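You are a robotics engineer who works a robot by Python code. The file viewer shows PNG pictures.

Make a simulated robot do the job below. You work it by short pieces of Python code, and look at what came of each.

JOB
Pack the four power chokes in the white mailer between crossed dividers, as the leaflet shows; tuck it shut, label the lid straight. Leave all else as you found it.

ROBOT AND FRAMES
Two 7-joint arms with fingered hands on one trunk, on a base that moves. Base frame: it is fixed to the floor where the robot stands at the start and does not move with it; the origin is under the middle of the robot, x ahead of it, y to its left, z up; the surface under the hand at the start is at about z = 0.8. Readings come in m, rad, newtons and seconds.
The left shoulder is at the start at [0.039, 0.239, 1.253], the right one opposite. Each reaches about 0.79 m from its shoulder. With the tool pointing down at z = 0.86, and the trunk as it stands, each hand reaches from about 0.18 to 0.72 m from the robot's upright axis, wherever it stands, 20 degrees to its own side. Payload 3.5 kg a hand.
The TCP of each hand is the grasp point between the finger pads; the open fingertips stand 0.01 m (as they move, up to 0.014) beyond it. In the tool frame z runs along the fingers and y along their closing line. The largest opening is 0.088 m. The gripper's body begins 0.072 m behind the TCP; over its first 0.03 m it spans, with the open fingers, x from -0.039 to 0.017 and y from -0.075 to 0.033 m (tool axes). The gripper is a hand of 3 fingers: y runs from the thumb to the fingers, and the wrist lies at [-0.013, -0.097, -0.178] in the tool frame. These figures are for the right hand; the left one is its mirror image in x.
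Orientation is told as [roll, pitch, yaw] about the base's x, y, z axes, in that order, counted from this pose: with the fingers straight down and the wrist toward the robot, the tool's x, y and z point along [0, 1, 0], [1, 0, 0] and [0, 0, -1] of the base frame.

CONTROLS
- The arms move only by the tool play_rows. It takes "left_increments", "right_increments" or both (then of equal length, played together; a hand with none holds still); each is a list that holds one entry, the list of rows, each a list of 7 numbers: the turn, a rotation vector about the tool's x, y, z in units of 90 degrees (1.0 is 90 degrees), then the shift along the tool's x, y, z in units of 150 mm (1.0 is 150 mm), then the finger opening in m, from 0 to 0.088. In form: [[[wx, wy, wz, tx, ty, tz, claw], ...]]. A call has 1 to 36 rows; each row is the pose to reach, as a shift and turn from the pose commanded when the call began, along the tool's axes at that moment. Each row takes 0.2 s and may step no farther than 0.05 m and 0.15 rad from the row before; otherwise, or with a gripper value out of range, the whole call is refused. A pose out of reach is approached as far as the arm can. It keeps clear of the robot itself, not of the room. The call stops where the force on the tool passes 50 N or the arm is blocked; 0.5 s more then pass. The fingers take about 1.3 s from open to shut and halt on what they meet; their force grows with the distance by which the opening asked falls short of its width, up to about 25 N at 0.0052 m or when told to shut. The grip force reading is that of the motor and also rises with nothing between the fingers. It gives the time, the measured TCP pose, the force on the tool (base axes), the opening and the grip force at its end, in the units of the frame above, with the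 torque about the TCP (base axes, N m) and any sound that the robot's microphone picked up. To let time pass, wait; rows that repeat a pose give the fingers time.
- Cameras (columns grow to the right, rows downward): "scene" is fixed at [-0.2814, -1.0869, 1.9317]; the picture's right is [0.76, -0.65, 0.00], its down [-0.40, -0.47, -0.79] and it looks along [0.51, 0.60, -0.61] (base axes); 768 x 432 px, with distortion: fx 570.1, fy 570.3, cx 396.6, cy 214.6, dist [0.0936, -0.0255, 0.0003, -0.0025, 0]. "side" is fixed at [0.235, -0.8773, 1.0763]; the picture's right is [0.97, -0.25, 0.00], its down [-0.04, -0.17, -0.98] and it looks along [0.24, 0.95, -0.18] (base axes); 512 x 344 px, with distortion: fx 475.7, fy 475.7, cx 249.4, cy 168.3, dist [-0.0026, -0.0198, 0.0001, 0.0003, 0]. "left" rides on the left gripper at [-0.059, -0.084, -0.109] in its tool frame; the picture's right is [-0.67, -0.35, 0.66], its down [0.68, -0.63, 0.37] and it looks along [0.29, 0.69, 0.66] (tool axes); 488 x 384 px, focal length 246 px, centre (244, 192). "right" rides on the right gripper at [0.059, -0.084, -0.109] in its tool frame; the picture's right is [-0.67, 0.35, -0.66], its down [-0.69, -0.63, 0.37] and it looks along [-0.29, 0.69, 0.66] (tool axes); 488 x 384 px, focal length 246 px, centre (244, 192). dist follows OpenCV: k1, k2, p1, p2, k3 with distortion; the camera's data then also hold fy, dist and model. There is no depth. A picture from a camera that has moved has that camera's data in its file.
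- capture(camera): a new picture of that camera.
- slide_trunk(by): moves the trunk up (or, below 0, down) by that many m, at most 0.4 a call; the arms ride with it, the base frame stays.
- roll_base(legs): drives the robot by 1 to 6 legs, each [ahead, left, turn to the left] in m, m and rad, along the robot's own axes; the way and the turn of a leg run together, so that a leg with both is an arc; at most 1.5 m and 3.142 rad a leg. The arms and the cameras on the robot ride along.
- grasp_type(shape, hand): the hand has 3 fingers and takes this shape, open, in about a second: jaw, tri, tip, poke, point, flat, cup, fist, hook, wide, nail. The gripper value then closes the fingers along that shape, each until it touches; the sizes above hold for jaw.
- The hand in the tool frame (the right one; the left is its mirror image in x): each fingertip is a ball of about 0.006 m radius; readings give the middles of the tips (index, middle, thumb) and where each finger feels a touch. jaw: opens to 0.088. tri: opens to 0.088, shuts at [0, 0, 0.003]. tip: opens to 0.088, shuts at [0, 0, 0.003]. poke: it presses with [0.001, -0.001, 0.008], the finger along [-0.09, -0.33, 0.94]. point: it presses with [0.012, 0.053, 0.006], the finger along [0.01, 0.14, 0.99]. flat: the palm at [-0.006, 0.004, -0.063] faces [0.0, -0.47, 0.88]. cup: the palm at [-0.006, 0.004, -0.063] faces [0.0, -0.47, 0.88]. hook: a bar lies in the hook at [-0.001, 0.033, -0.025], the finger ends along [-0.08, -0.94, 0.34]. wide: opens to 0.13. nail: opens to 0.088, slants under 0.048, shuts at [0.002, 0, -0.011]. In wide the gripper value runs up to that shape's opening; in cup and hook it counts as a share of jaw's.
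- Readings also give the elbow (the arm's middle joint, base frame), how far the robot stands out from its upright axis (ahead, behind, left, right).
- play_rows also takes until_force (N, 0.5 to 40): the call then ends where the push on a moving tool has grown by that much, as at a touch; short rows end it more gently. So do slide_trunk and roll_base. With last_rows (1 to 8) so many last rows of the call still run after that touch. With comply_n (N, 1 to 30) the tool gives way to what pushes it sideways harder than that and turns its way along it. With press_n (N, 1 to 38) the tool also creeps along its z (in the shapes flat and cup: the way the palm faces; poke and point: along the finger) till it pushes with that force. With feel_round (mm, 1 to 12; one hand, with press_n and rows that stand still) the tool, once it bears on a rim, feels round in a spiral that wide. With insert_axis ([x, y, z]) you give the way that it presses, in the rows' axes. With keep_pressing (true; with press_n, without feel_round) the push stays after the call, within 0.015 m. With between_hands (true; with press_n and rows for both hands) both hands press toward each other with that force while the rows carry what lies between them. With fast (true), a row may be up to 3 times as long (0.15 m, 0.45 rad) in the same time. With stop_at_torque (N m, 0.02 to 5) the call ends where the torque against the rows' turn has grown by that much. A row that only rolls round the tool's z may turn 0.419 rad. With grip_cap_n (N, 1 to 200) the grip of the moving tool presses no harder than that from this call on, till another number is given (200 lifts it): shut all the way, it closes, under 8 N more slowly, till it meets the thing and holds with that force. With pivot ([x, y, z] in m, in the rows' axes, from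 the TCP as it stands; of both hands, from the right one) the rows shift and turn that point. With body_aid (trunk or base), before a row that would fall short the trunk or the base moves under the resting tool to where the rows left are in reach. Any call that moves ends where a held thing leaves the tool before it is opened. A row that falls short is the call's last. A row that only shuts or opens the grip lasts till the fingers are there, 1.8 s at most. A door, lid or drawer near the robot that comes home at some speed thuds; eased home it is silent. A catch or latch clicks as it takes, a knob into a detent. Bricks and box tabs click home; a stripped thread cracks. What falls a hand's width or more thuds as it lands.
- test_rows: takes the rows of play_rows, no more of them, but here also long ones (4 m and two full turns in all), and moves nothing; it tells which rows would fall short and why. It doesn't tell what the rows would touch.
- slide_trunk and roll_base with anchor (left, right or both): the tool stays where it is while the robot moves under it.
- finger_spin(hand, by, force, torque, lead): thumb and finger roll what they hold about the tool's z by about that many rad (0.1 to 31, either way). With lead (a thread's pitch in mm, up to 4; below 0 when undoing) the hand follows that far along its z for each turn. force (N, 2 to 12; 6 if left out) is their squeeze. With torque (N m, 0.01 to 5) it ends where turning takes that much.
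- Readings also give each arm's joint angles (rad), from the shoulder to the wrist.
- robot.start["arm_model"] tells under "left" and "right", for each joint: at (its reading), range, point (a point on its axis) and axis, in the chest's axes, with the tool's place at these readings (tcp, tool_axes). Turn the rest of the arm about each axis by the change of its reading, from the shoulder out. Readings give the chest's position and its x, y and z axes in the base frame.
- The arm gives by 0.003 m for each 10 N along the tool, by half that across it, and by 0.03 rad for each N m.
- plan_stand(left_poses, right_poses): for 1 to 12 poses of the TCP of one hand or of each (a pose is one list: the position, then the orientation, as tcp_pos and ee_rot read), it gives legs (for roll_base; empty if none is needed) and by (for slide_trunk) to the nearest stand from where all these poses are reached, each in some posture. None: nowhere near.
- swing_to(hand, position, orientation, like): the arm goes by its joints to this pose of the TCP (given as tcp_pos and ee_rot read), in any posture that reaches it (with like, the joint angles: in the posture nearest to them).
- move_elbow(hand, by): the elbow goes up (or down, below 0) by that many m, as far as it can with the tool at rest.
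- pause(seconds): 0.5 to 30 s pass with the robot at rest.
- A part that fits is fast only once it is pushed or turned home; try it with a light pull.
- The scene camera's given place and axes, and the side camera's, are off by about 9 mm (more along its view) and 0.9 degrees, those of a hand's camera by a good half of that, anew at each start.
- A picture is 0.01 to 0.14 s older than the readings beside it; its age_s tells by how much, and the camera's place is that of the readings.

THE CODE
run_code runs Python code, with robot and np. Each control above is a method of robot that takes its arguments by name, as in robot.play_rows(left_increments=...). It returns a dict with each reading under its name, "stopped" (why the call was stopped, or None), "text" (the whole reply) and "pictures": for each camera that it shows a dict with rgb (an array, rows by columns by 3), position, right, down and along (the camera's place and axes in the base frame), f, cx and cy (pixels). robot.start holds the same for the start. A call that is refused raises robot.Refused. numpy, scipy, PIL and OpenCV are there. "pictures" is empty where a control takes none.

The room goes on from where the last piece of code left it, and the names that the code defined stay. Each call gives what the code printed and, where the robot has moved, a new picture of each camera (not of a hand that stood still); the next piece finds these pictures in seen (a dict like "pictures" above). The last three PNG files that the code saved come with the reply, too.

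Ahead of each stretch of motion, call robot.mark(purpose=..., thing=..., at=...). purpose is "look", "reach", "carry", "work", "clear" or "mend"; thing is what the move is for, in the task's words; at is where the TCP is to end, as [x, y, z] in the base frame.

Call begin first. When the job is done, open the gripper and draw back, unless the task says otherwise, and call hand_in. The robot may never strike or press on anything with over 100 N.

Request:
begin()

```text
The code runs in /workdir/runs/start0.
time_s: 0.0
left_tcp_pos: [0.4891, 0.0709, 1.1041]
left_ee_rot: [0.002, 0.001, 0.0]
left_ft_force: [-0.3, -0.9, 0.4]
left_wrist_torque: [0.02, -0.01, 0.02]
left_grip_width: 0.0877
left_finger_force: 0.1
left_shape: jaw
left_fingertips: [[-0.0054, 0.0489, 0.0027], [0.009, 0.0506, 0.0026], [-0.0001, -0.0509, 0.0011]]
left_joint angles: [0.813, -0.173, -0.103, 1.915, 0.922, -2.733, 1.412]
left_elbow: [0.2425, 0.1527, 1.0478]
right_tcp_pos: [0.3992, -0.3462, 0.9285]
right_ee_rot: [0.001, 0.001, 0.001]
right_ft_force: [-0.6, 0.2, 0.0]
right_wrist_torque: [-0.03, 0.0, 0.01]
right_grip_width: 0.0877
right_finger_force: 0.1
right_shape: jaw
right_fingertips: [[0.0049, 0.0492, 0.0023], [-0.0089, 0.0502, 0.0032], [0.0, -0.0499, 0.0018]]
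right_joint angles: [0.164, 1.328, -0.483, 2.155, 0.953, -1.133, 1.246]
right_elbow: [0.0782, -0.5271, 1.166]
trunk travel left (down, up): [-0.324, 0.131]
robot x, y, heading: [0.0016, -0.002, -0.005]
stands out: [0.553, 0.23, 0.311, 0.602]
chest position: [-0.0133, -0.0025, 1.2484]
chest axes: [[0.9988, 0.0001, -0.0487], [0.0, 1.0, 0.0016], [0.0487, -0.0016, 0.9988]]
at 0 s; pictures: scene, right, left, side
```

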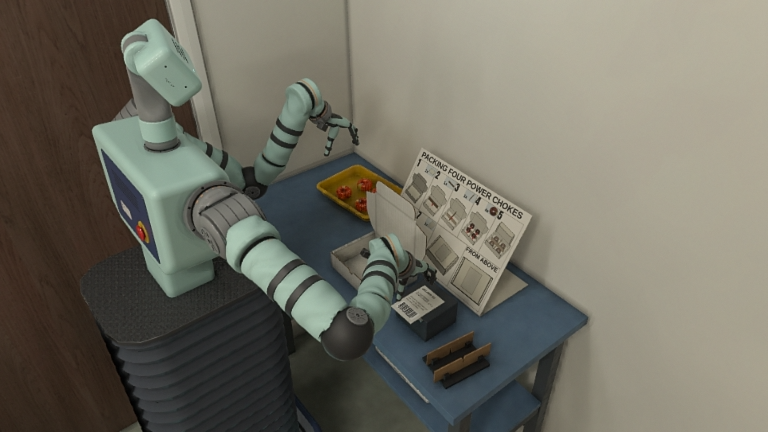

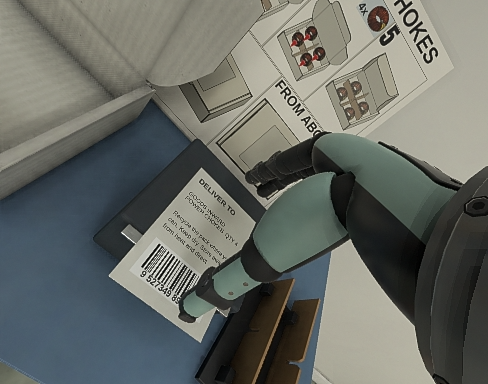

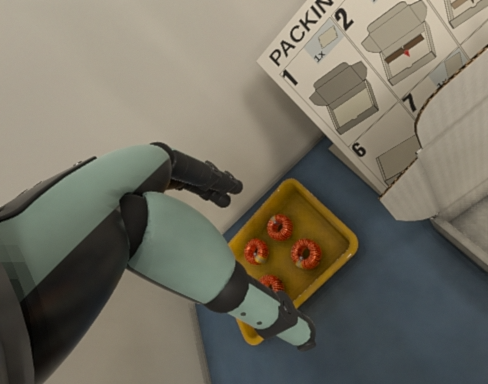

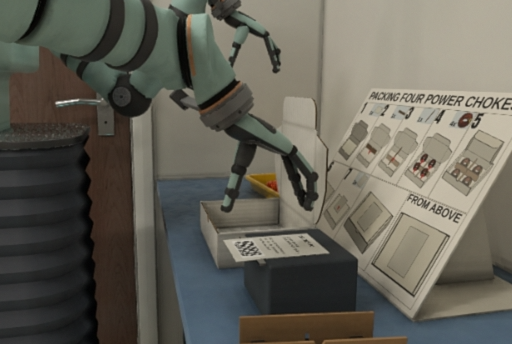

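```python
import cv2, numpy as np
from PIL import Image
print(robot.start.keys())
P=robot.start['pictures']
for k,v in P.items():
    print(k,{kk:(vv if kk!='rgb' else vv.shape) for kk,vv in v.items()})
def crop(p,x0,y0,x1,y1,s,name):
    im=p['rgb'] if isinstance(p,dict) else p
    im=im[y0:y1,x0:x1]
    im=cv2.resize(im,None,fx=s,fy=s,interpolation=cv2.INTER_CUBIC)
    Image.fromarray(im).save(name)
crop(P['scene'],300,130,600,420,4,'a.png')
crop(P['side'],180,70,512,344,4,'b.png')
crop(P['right'],0,0,488,384,3,'c.png')
print(robot.start['arm_model'])
```

```text
dict_keys(['stopped', 'text', 'time_s', 'left_tcp_pos', 'left_ee_rot', 'left_ft_force', 'left_wrist_torque', 'left_grip_width', 'left_finger_force', 'left_shape', 'left_fingertips', 'left_joint angles', 'left_elbow', 'right_tcp_pos', 'right_ee_rot', 'right_ft_force', 'right_wrist_torque', 'right_grip_width', 'right_finger_force', 'right_shape', 'right_fingertips', 'right_joint angles', 'right_elbow', 'trunk travel left (down, up)', 'robot x, y, heading', 'stands out', 'chest position', 'chest axes', 'pictures', 'arm_model'])
scene {'position': array([-0.2814, -1.0869,  1.9317]), 'right': array([ 0.7602, -0.6497,  0.    ]), 'down': array([-0.3991, -0.467 , -0.789 ]), 'along': array([ 0.5126,  0.5998, -0.6144]), 'f': 570.1, 'cx': 396.6, 'cy': 214.6, 'fy': 570.3, 'dist': array([ 0.0936, -0.0255,  0.0003, -0.0025,  0.    ]), 'model': 'radial', 'age_s': 0.054, 'rgb': (432, 768, 3)}
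right {'position': array([ 0.3179, -0.2882,  1.0372]), 'right': array([ 0.35  , -0.6682,  0.6565]), 'down': array([-0.6277, -0.6876, -0.365 ]), 'along': array([ 0.6953, -0.2844, -0.6601]), 'f': 246.1, 'cx': 244.0, 'cy': 192.0, 'age_s': 0.047, 'rgb': (384, 488, 3)}
left {'position': array([0.4061, 0.0104, 1.2141]), 'right': array([-0.3493, -0.6691, -0.656 ]), 'down': array([-0.6304,  0.6857, -0.364 ]), 'along': array([ 0.6933,  0.2863, -0.6612]), 'f': 246.1, 'cx': 244.0, 'cy': 192.0, 'age_s': 0.052, 'rgb': (384, 488, 3)}
side {'position': array([ 0.235 , -0.8773,  1.0763]), 'right': array([ 0.9692, -0.2462,  0.    ]), 'down': array([-0.0431, -0.1697, -0.9845]), 'along': array([ 0.2424,  0.9542, -0.1751]), 'f': 475.7, 'cx': 249.4, 'cy': 168.3, 'fy': 475.7, 'dist': array([-0.0026, -0.0198,  0.0001,  0.0003,  0.    ]), 'model': 'radial', 'age_s': 0.068, 'rgb': (344, 512, 3)}
{'left': {'at': [0.81297, -0.17349, -0.10332, 1.91445, 0.92118, -2.73353, 1.41127], 'range': [[-1.15192, 2.96706], [-0.40143, 2.56563], [-2.56563, 2.56563], [0.03491, 2.51327], [-2.86234, 2.86234], [-2.86234, 2.86234], [-3.00197, 3.00197]], 'point': [[0.0376, 0.175, 0.0008], [0.0521, 0.2405, 0.0067], [0.1106, 0.2174, -0.0581], [0.2659, 0.1545, -0.1893], [0.3256, 0.1257, -0.12], [0.4018, 0.0858, 0.0544], [0.437, 0.0857, 0.0121]], 'axis': [[0.0005, -0.9558, -0.294], [0.686, -0.2136, 0.6956], [-0.6478, 0.256, 0.7175], [-0.4004, -0.9157, -0.0348], [-0.3919, 0.2054, -0.8968], [-0.9769, -0.1386, -0.1626], [-0.64, 0.0008, 0.7684]], 'slides': [False, False, False, False, False, False, False], 'tcp': [0.5073, 0.0729, -0.1185], 'tool_axes': [[-0.0008, 1.0, -0.0017], [0.9988, 0.0008, 0.0487], [0.0487, -0.0017, -0.9988]]}, 'right': {'at': [0.16389, 1.32767, -0.48346, 2.15513, 0.95365, -1.13254, 1.24651], 'range': [[-1.15192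, 2.96706], [-0.40143, 2.56563], [-2.56563, 2.56563], [0.03491, 2.51327], [-2.86234, 2.86234], [-2.86234, 2.86234], [-3.00197, 3.00197]], 'point': [[0.0376, -0.1711, 0.0014], [0.0408, -0.2384, 0.0017], [0.0485, -0.3259, -0.0193], [0.0935, -0.5256, -0.0771], [0.1778, -0.4857, -0.0993], [0.321, -0.3566, -0.124], [0.3562, -0.3567, -0.1663]], 'axis': [[-0.0006, -0.9549, 0.297], [-0.9863, -0.0484, -0.1576], [0.0847, -0.9689, -0.2325], [0.3332, -0.1924, 0.923], [0.7365, 0.6644, -0.1274], [0.9511, -0.2741, 0.1425], [0.6404, -0.0018, -0.768]], 'slides': [False, False, False, False, False, False, False], 'tcp': [0.4265, -0.3443, -0.2969], 'tool_axes': [[-0.0014, 1.0, -0.0034], [0.9988, 0.0015, 0.0493], [0.0493, -0.0034, -0.9988]]}}
at 0 s; pictures: a.png, b.png, c.png
```

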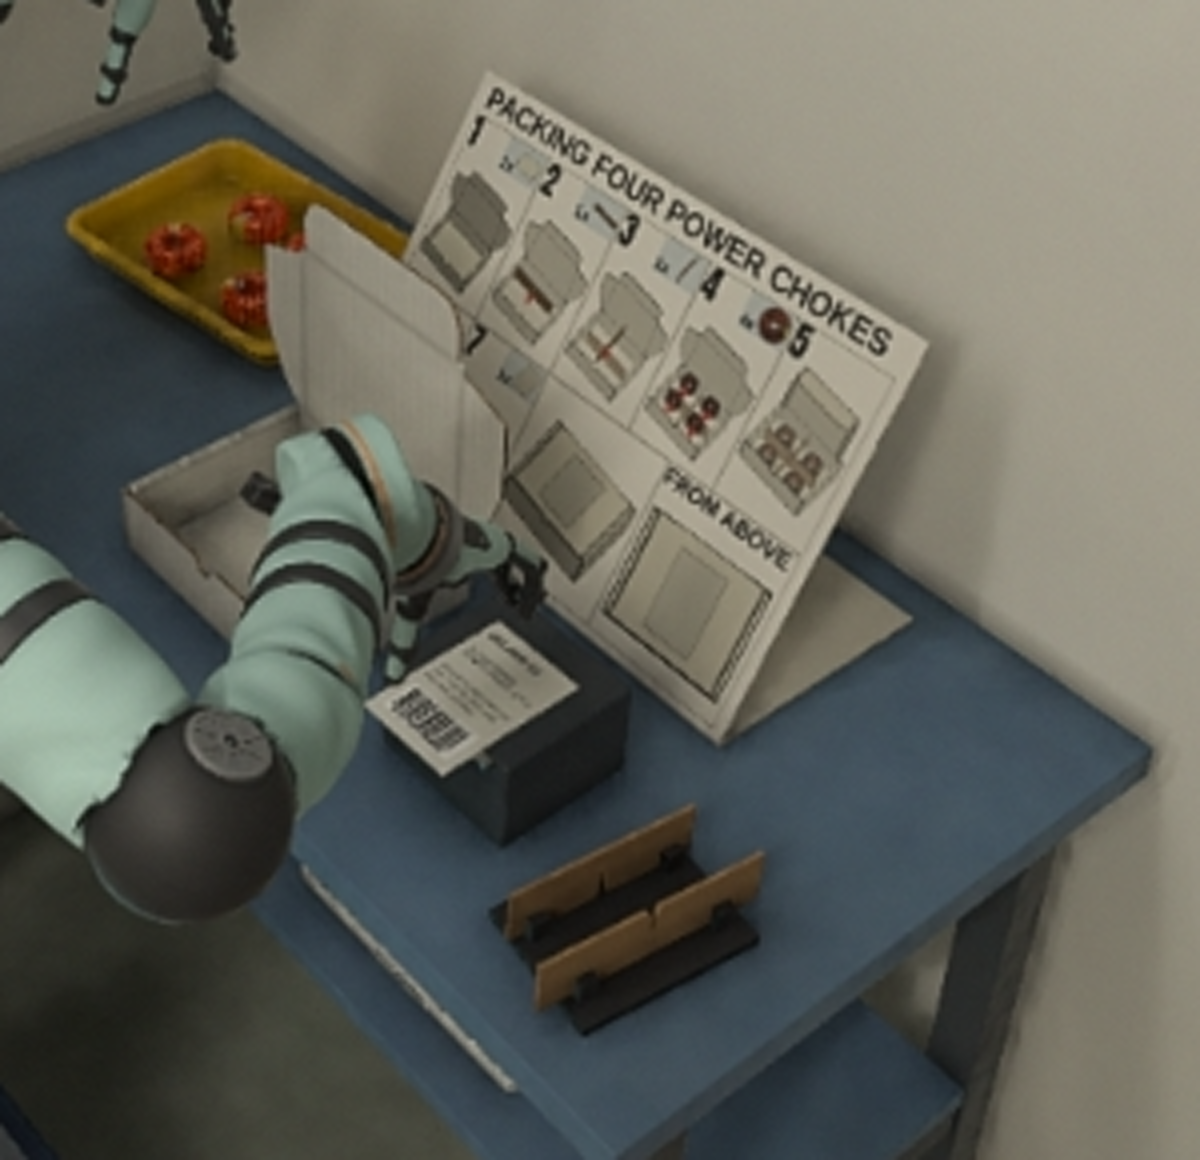

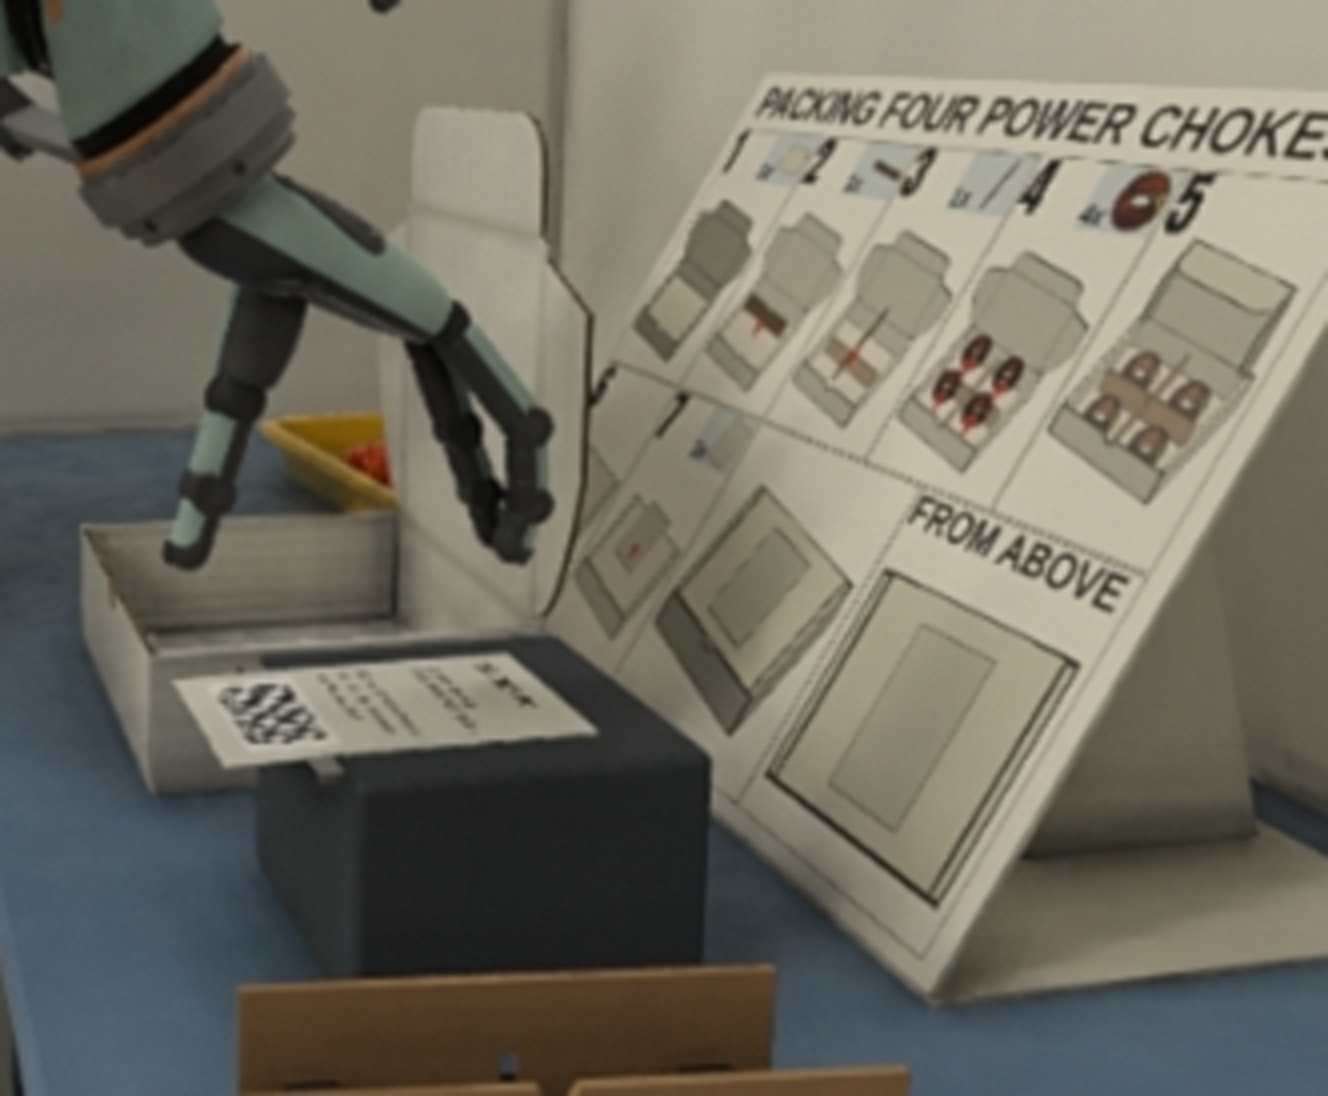

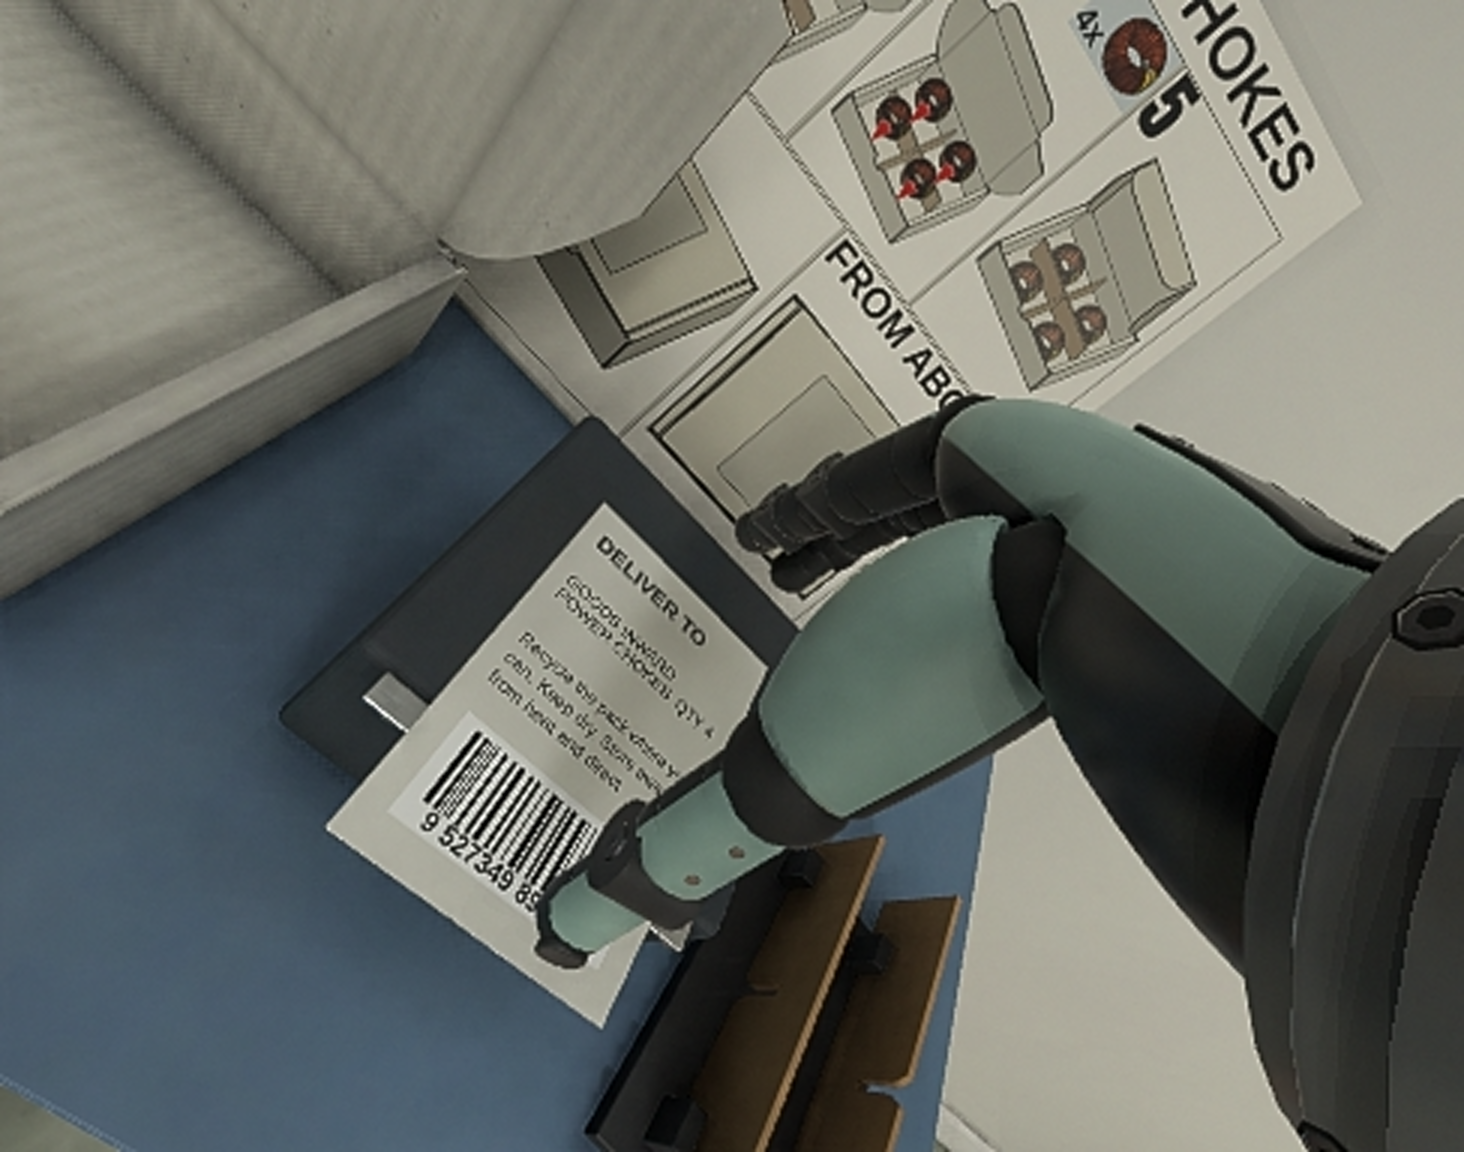

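```python
crop(P['left'],200,0,488,384,4,'a.png')
crop(P['left'],250,0,488,150,6,'b.png')
crop(P['right'],240,0,440,150,7,'c.png')
```

```text
at 0 s; pictures: a.png, b.png, c.png
```

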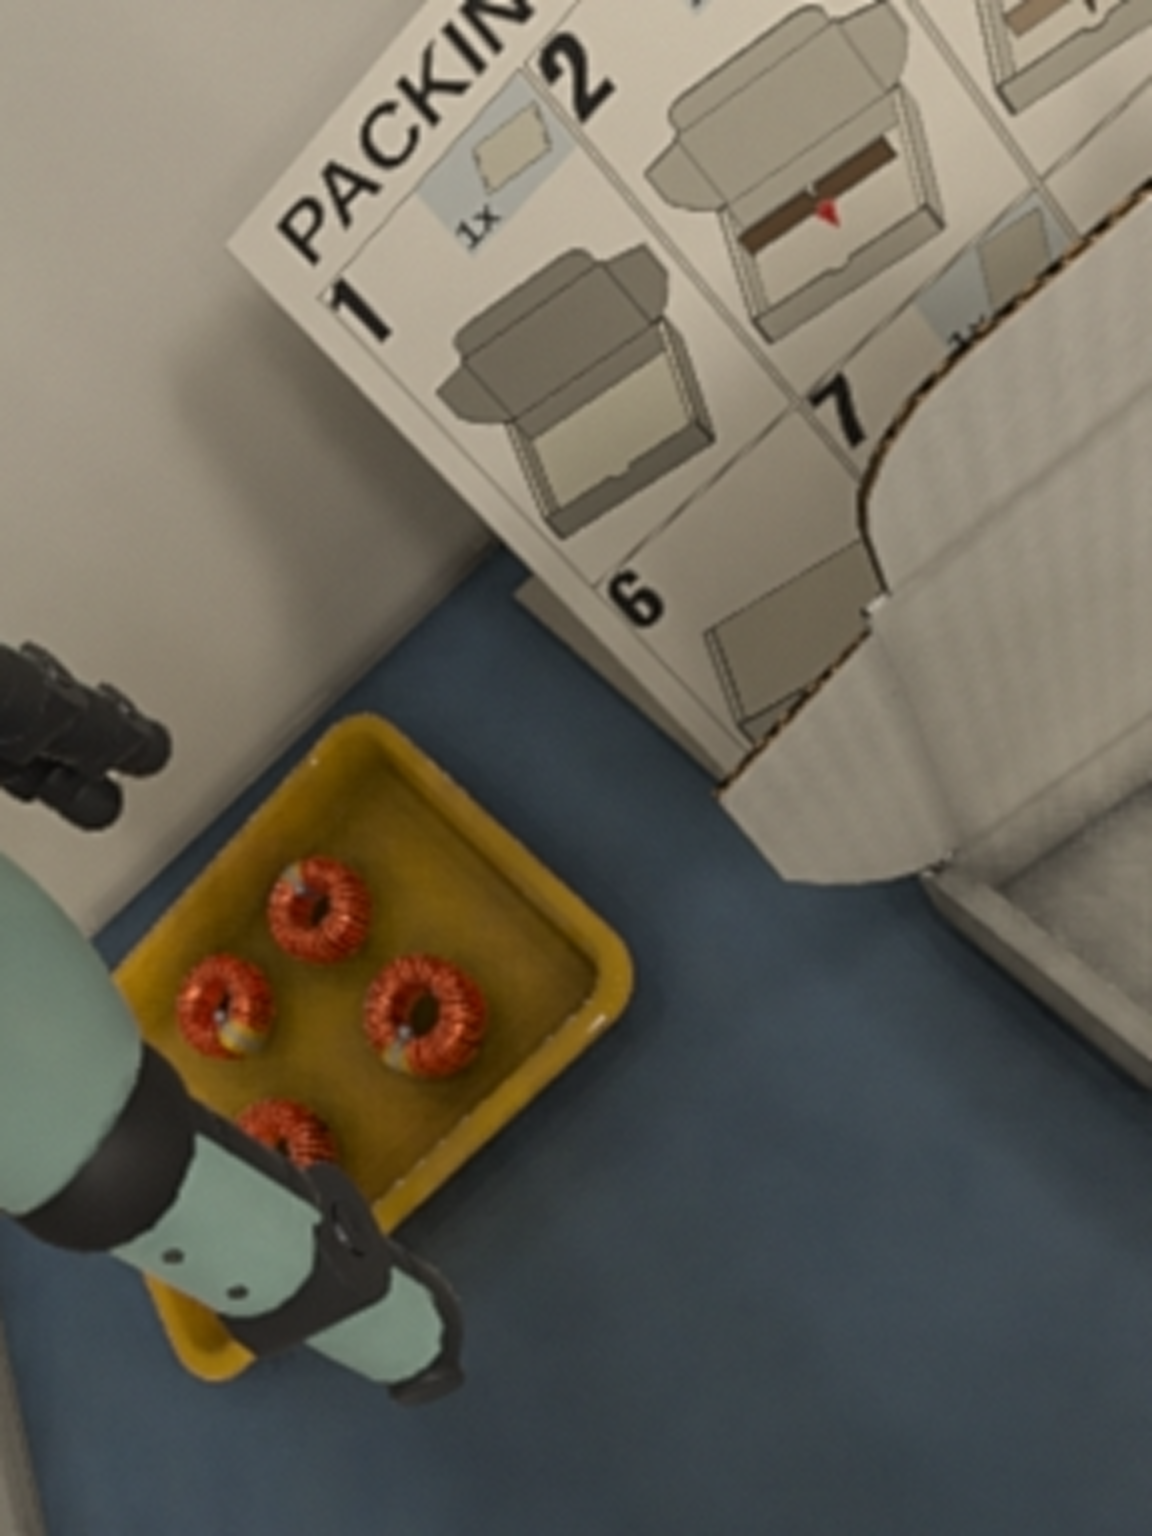

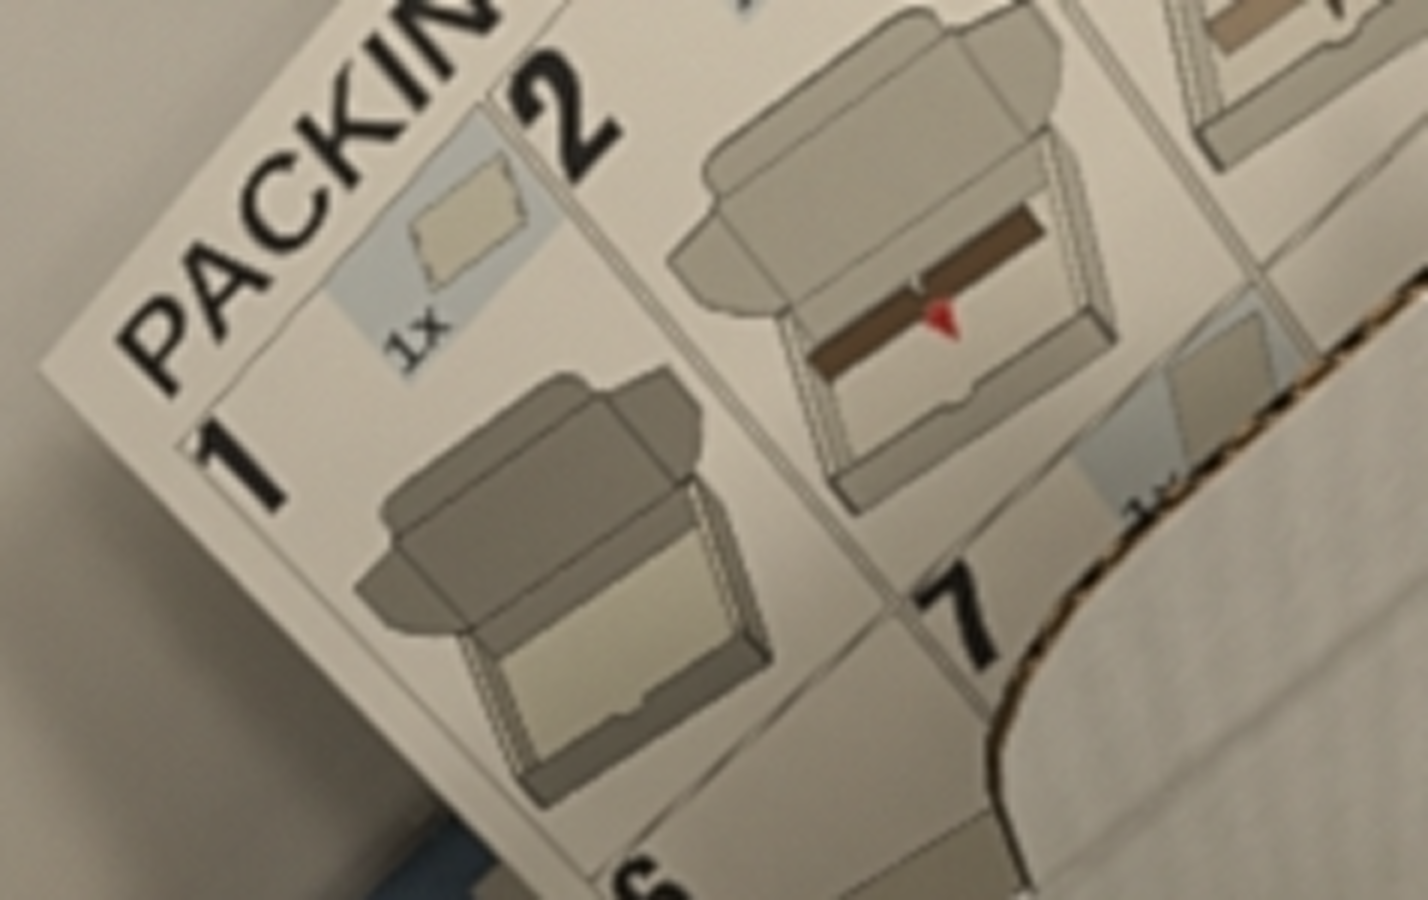

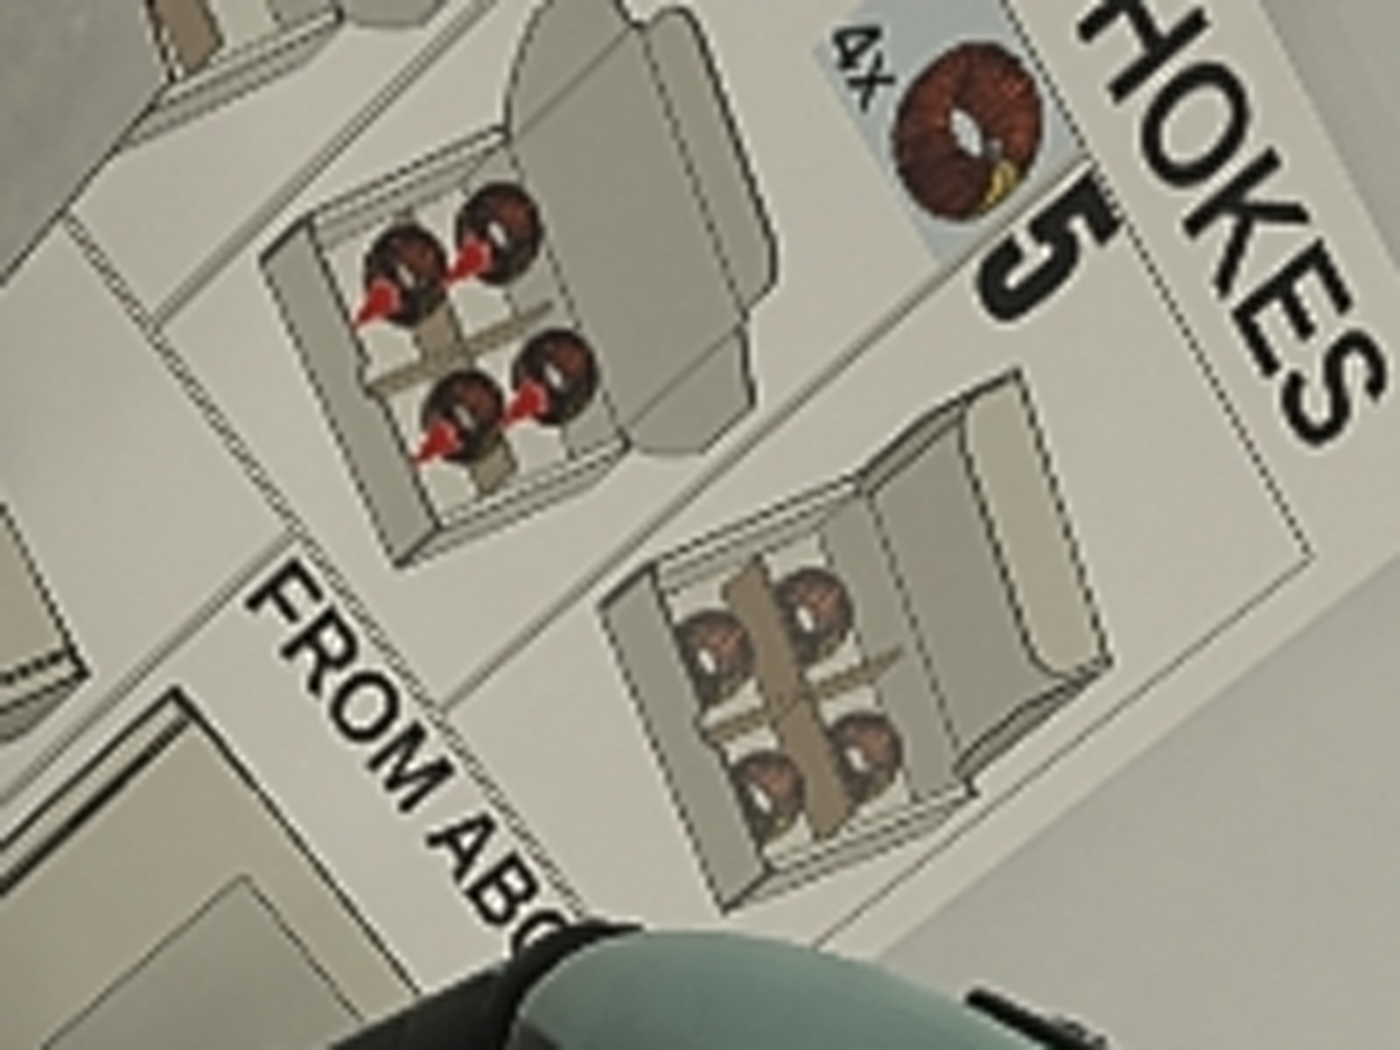

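```python
from scipy.spatial.transform import Rotation as Rot
from scipy.optimize import least_squares
np.set_printoptions(precision=4,suppress=True,linewidth=150)
def camK(p):
    return np.array([[p['f'],0,p['cx']],[0,p.get('fy',p['f']),p['cy']],[0,0,1.]]), np.array(p.get('dist',np.zeros(5)),float)
def camR(p):
    M=np.array([p['right'],p['down'],p['along']],float)
    U,S,Vt=np.linalg.svd(M); return U@Vt
def ray(p,u,v):
    K,D=camK(p)
    n=cv2.undistortPoints(np.array([[[u,v]]],float),K,D).ravel()
    d=camR(p).T@np.array([n[0],n[1],1.]); return np.array(p['position'],float),d/np.linalg.norm(d)
def onz(p,u,v,z):
    o,d=ray(p,u,v); return o+d*(z-o[2])/d[2]
def proj(p,X):
    X=np.atleast_2d(np.array(X,float)); K,D=camK(p)
    Xc=(X-p['position'])@camR(p).T
    uv,_=cv2.projectPoints(Xc,np.zeros(3),np.zeros(3),K,D); return uv.reshape(-1,2)
def tri(obs):
    A=np.zeros((3,3));b=np.zeros(3);rs=[]
    for p,u,v in obs:
        o,d=ray(p,u,v);M=np.eye(3)-np.outer(d,d);A+=M;b+=M@o;rs.append((o,M))
    X=np.linalg.solve(A,b); return X,np.array([np.linalg.norm(M@(X-o)) for o,M in rs])
def gcrop(p,x0,y0,x1,y1,s,name,step=10,pts=None,lines=None,gain=1.0,gamma=1.0):
    im=(p['rgb'] if isinstance(p,dict) else p)[y0:y1,x0:x1]
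    im=cv2.resize(im,None,fx=s,fy=s,interpolation=cv2.INTER_CUBIC)
    im=np.clip(255*(im/255.*gain)**gamma,0,255).astype(np.uint8).copy()
    T=lambda u,v:(int(round((u-x0+.5)*s-.5)),int(round((v-y0+.5)*s-.5)))
    if step:
        for u in range((x0//step+1)*step,x1,step):
            a=T(u,y0)[0]; cv2.line(im,(a,0),(a,8),(255,255,0),1); cv2.putText(im,str(u),(a-12,20),0,.35,(255,255,0),1)
        for v in range((y0//step+1)*step,y1,step):
            a=T(x0,v)[1]; cv2.line(im,(0,a),(8,a),(255,255,0),1); cv2.putText(im,str(v),(10,a+4),0,.35,(255,255,0),1)
    if pts is not None:
        for u,v in pts: cv2.circle(im,T(u,v),3,(255,0,255),1)
    if lines is not None:
        for L in lines:
            for a,b in zip(L[:-1],L[1:]): cv2.line(im,T(*a),T(*b),(0,255,0),1,cv2.LINE_AA)
    Image.fromarray(im).save(name)
# average several frames (robot at rest) to cut the grain
def cap(cam,n=4):
    ims=[]
    for i in range(n):
        r=robot.capture(camera=cam); p=r['pictures'][cam]; ims.append(p['rgb'].astype(float))
    p=dict(p); p['rgb']=np.clip(np.mean(ims,0)+.5,0,255).astype(np.uint8); return p
S0={c:cap(c) for c in ['scene','side','left','right']}
gcrop(S0['scene'],400,310,520,410,10,'a.png',gamma=.7)
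gcrop(S0['scene'],310,160,470,350,7,'b.png',gamma=.8)
gcrop(S0['side'],190,180,420,344,6,'c.png',gamma=.8)
```

```text
at 0 s; pictures: a.png, b.png, c.png
```

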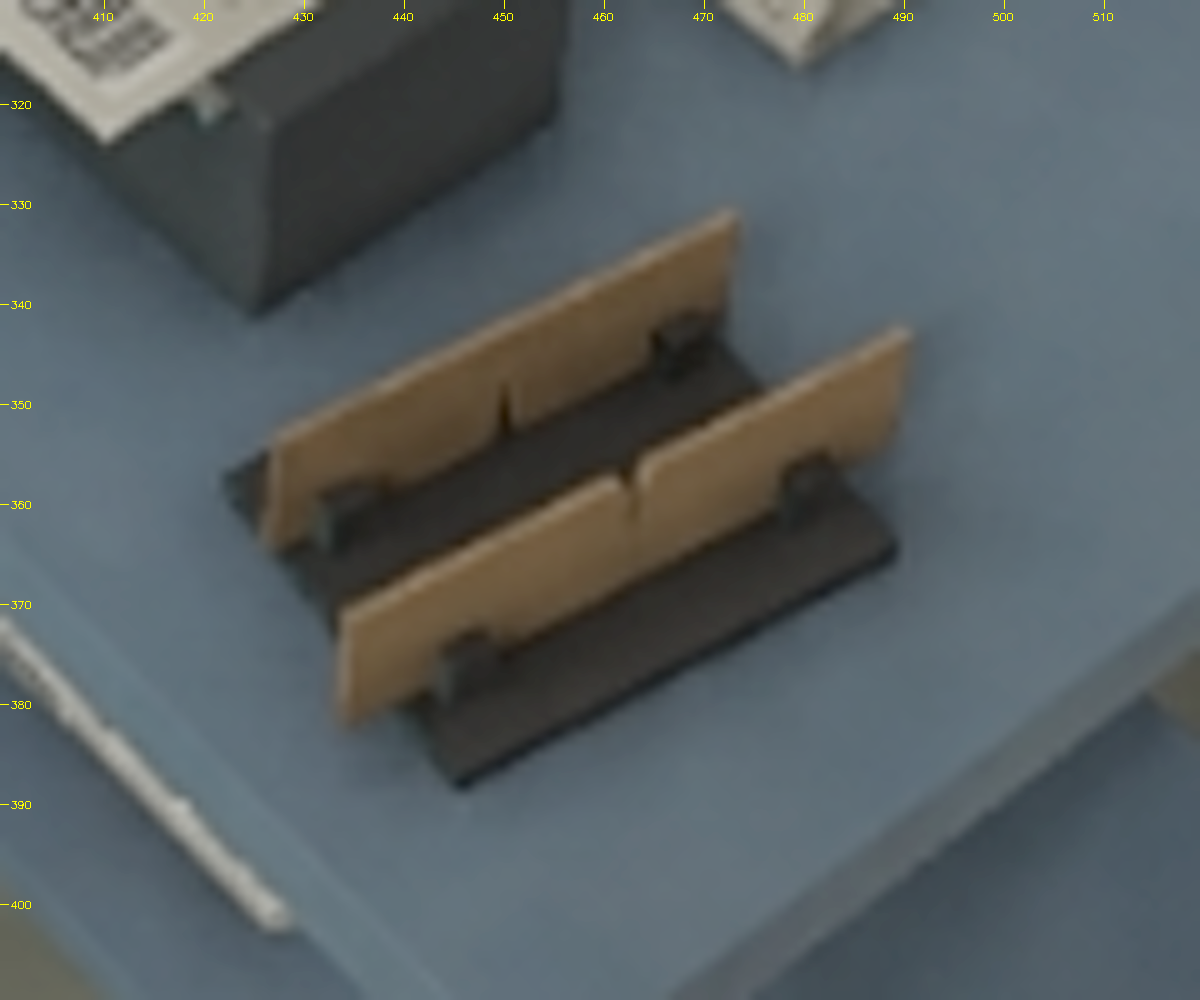

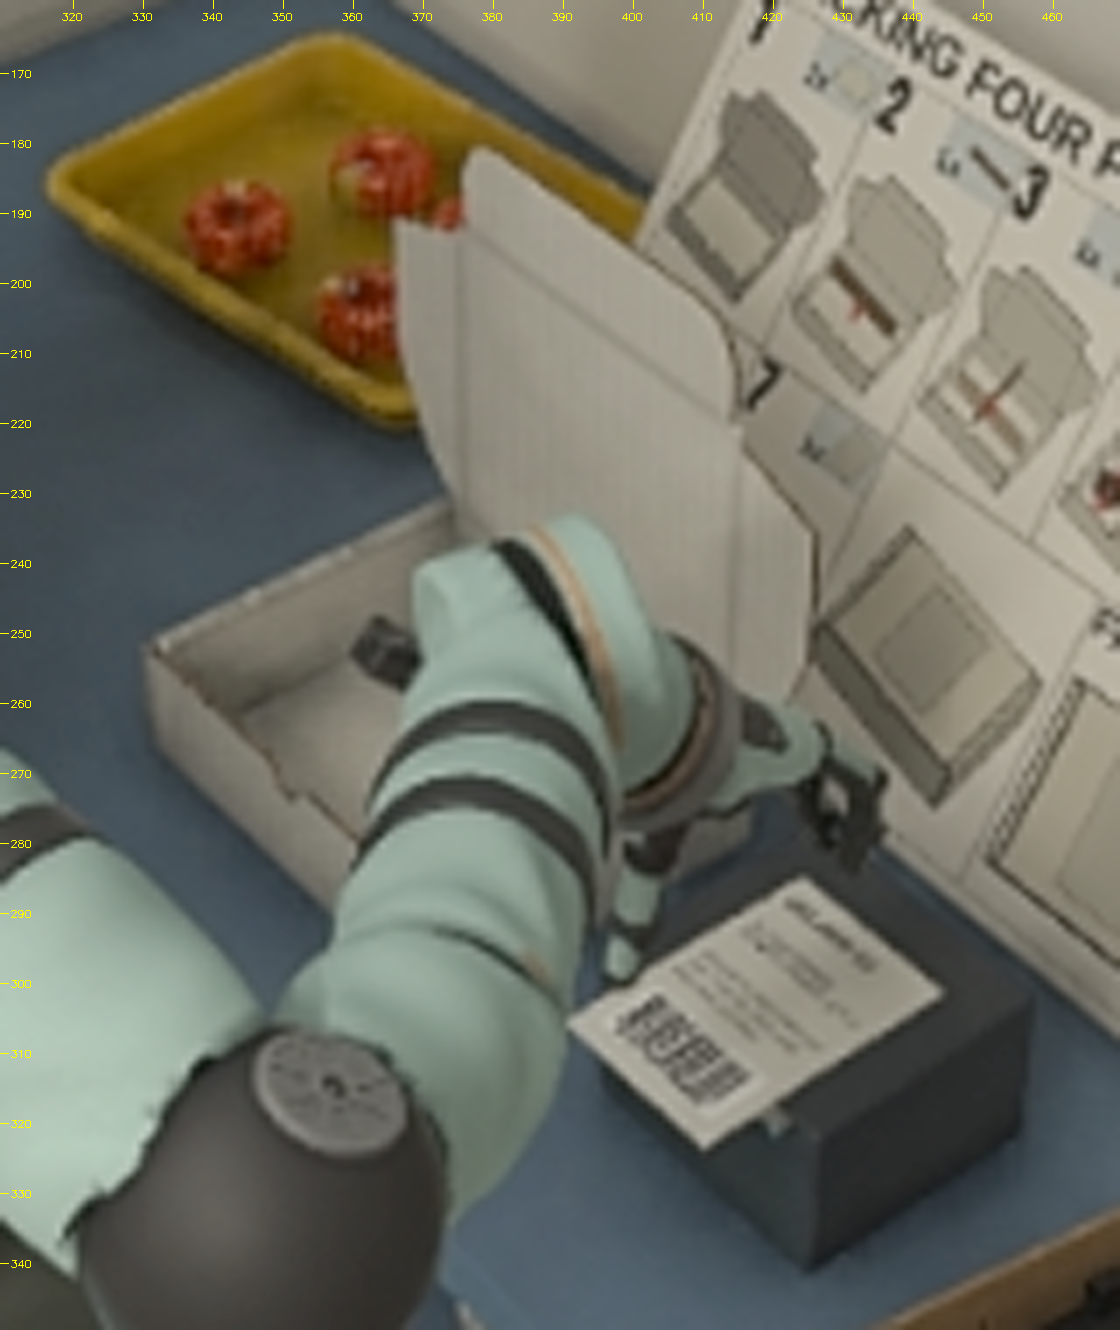

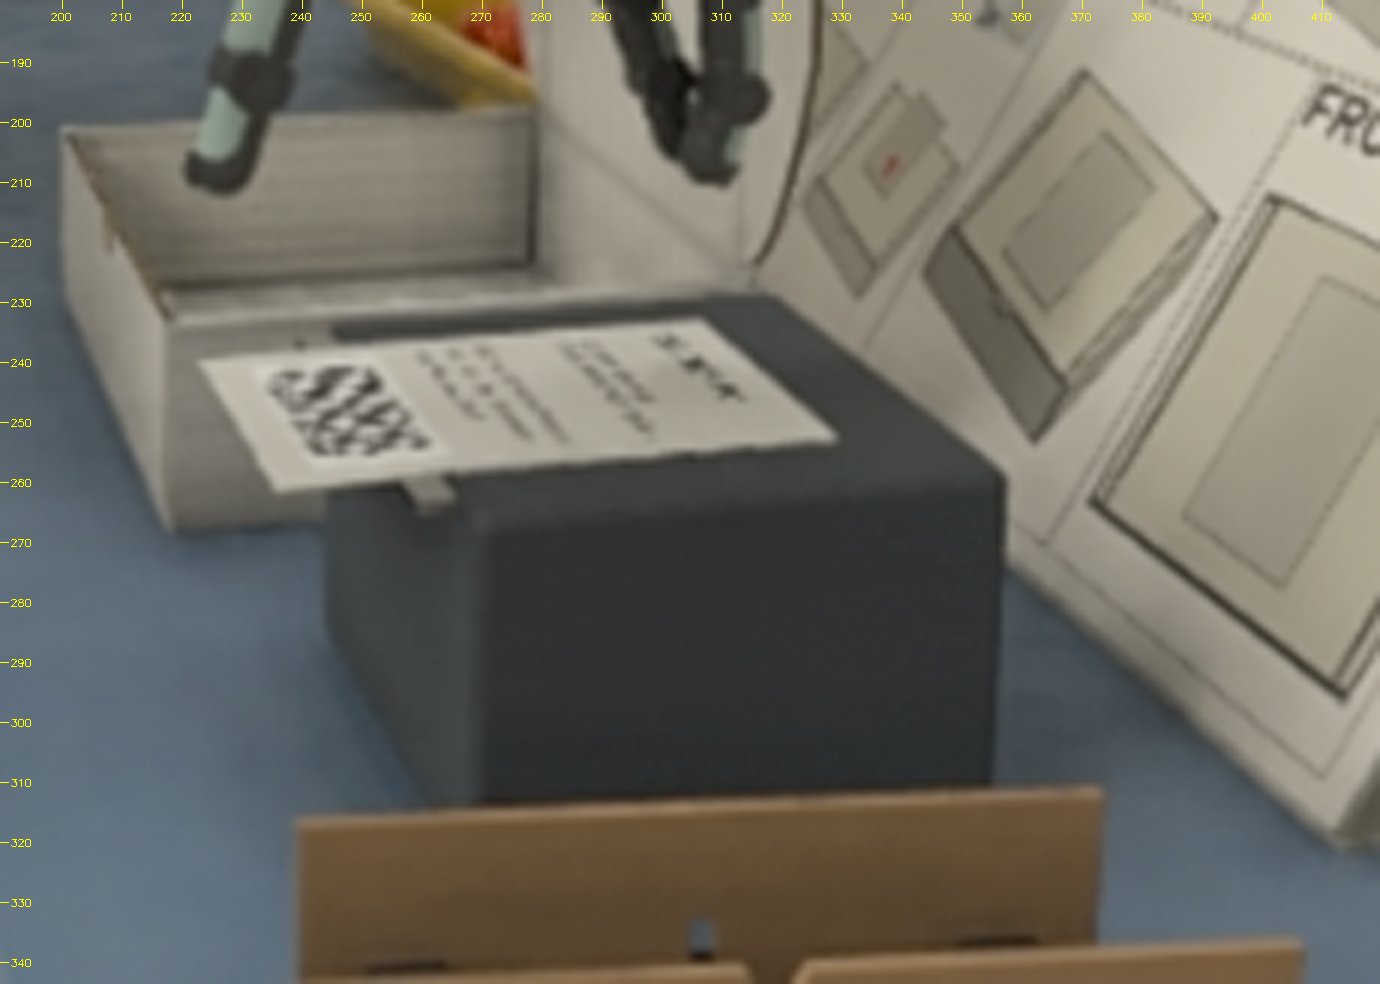

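```python
gcrop(S0['right'],80,120,340,384,5,'a.png',gamma=.8)
gcrop(S0['left'],210,20,488,360,4,'b.png',gamma=.8)
gcrop(S0['side'],190,0,512,230,4,'c.png',gamma=.8)
```

```text
at 0 s; pictures: a.png, b.png, c.png
```

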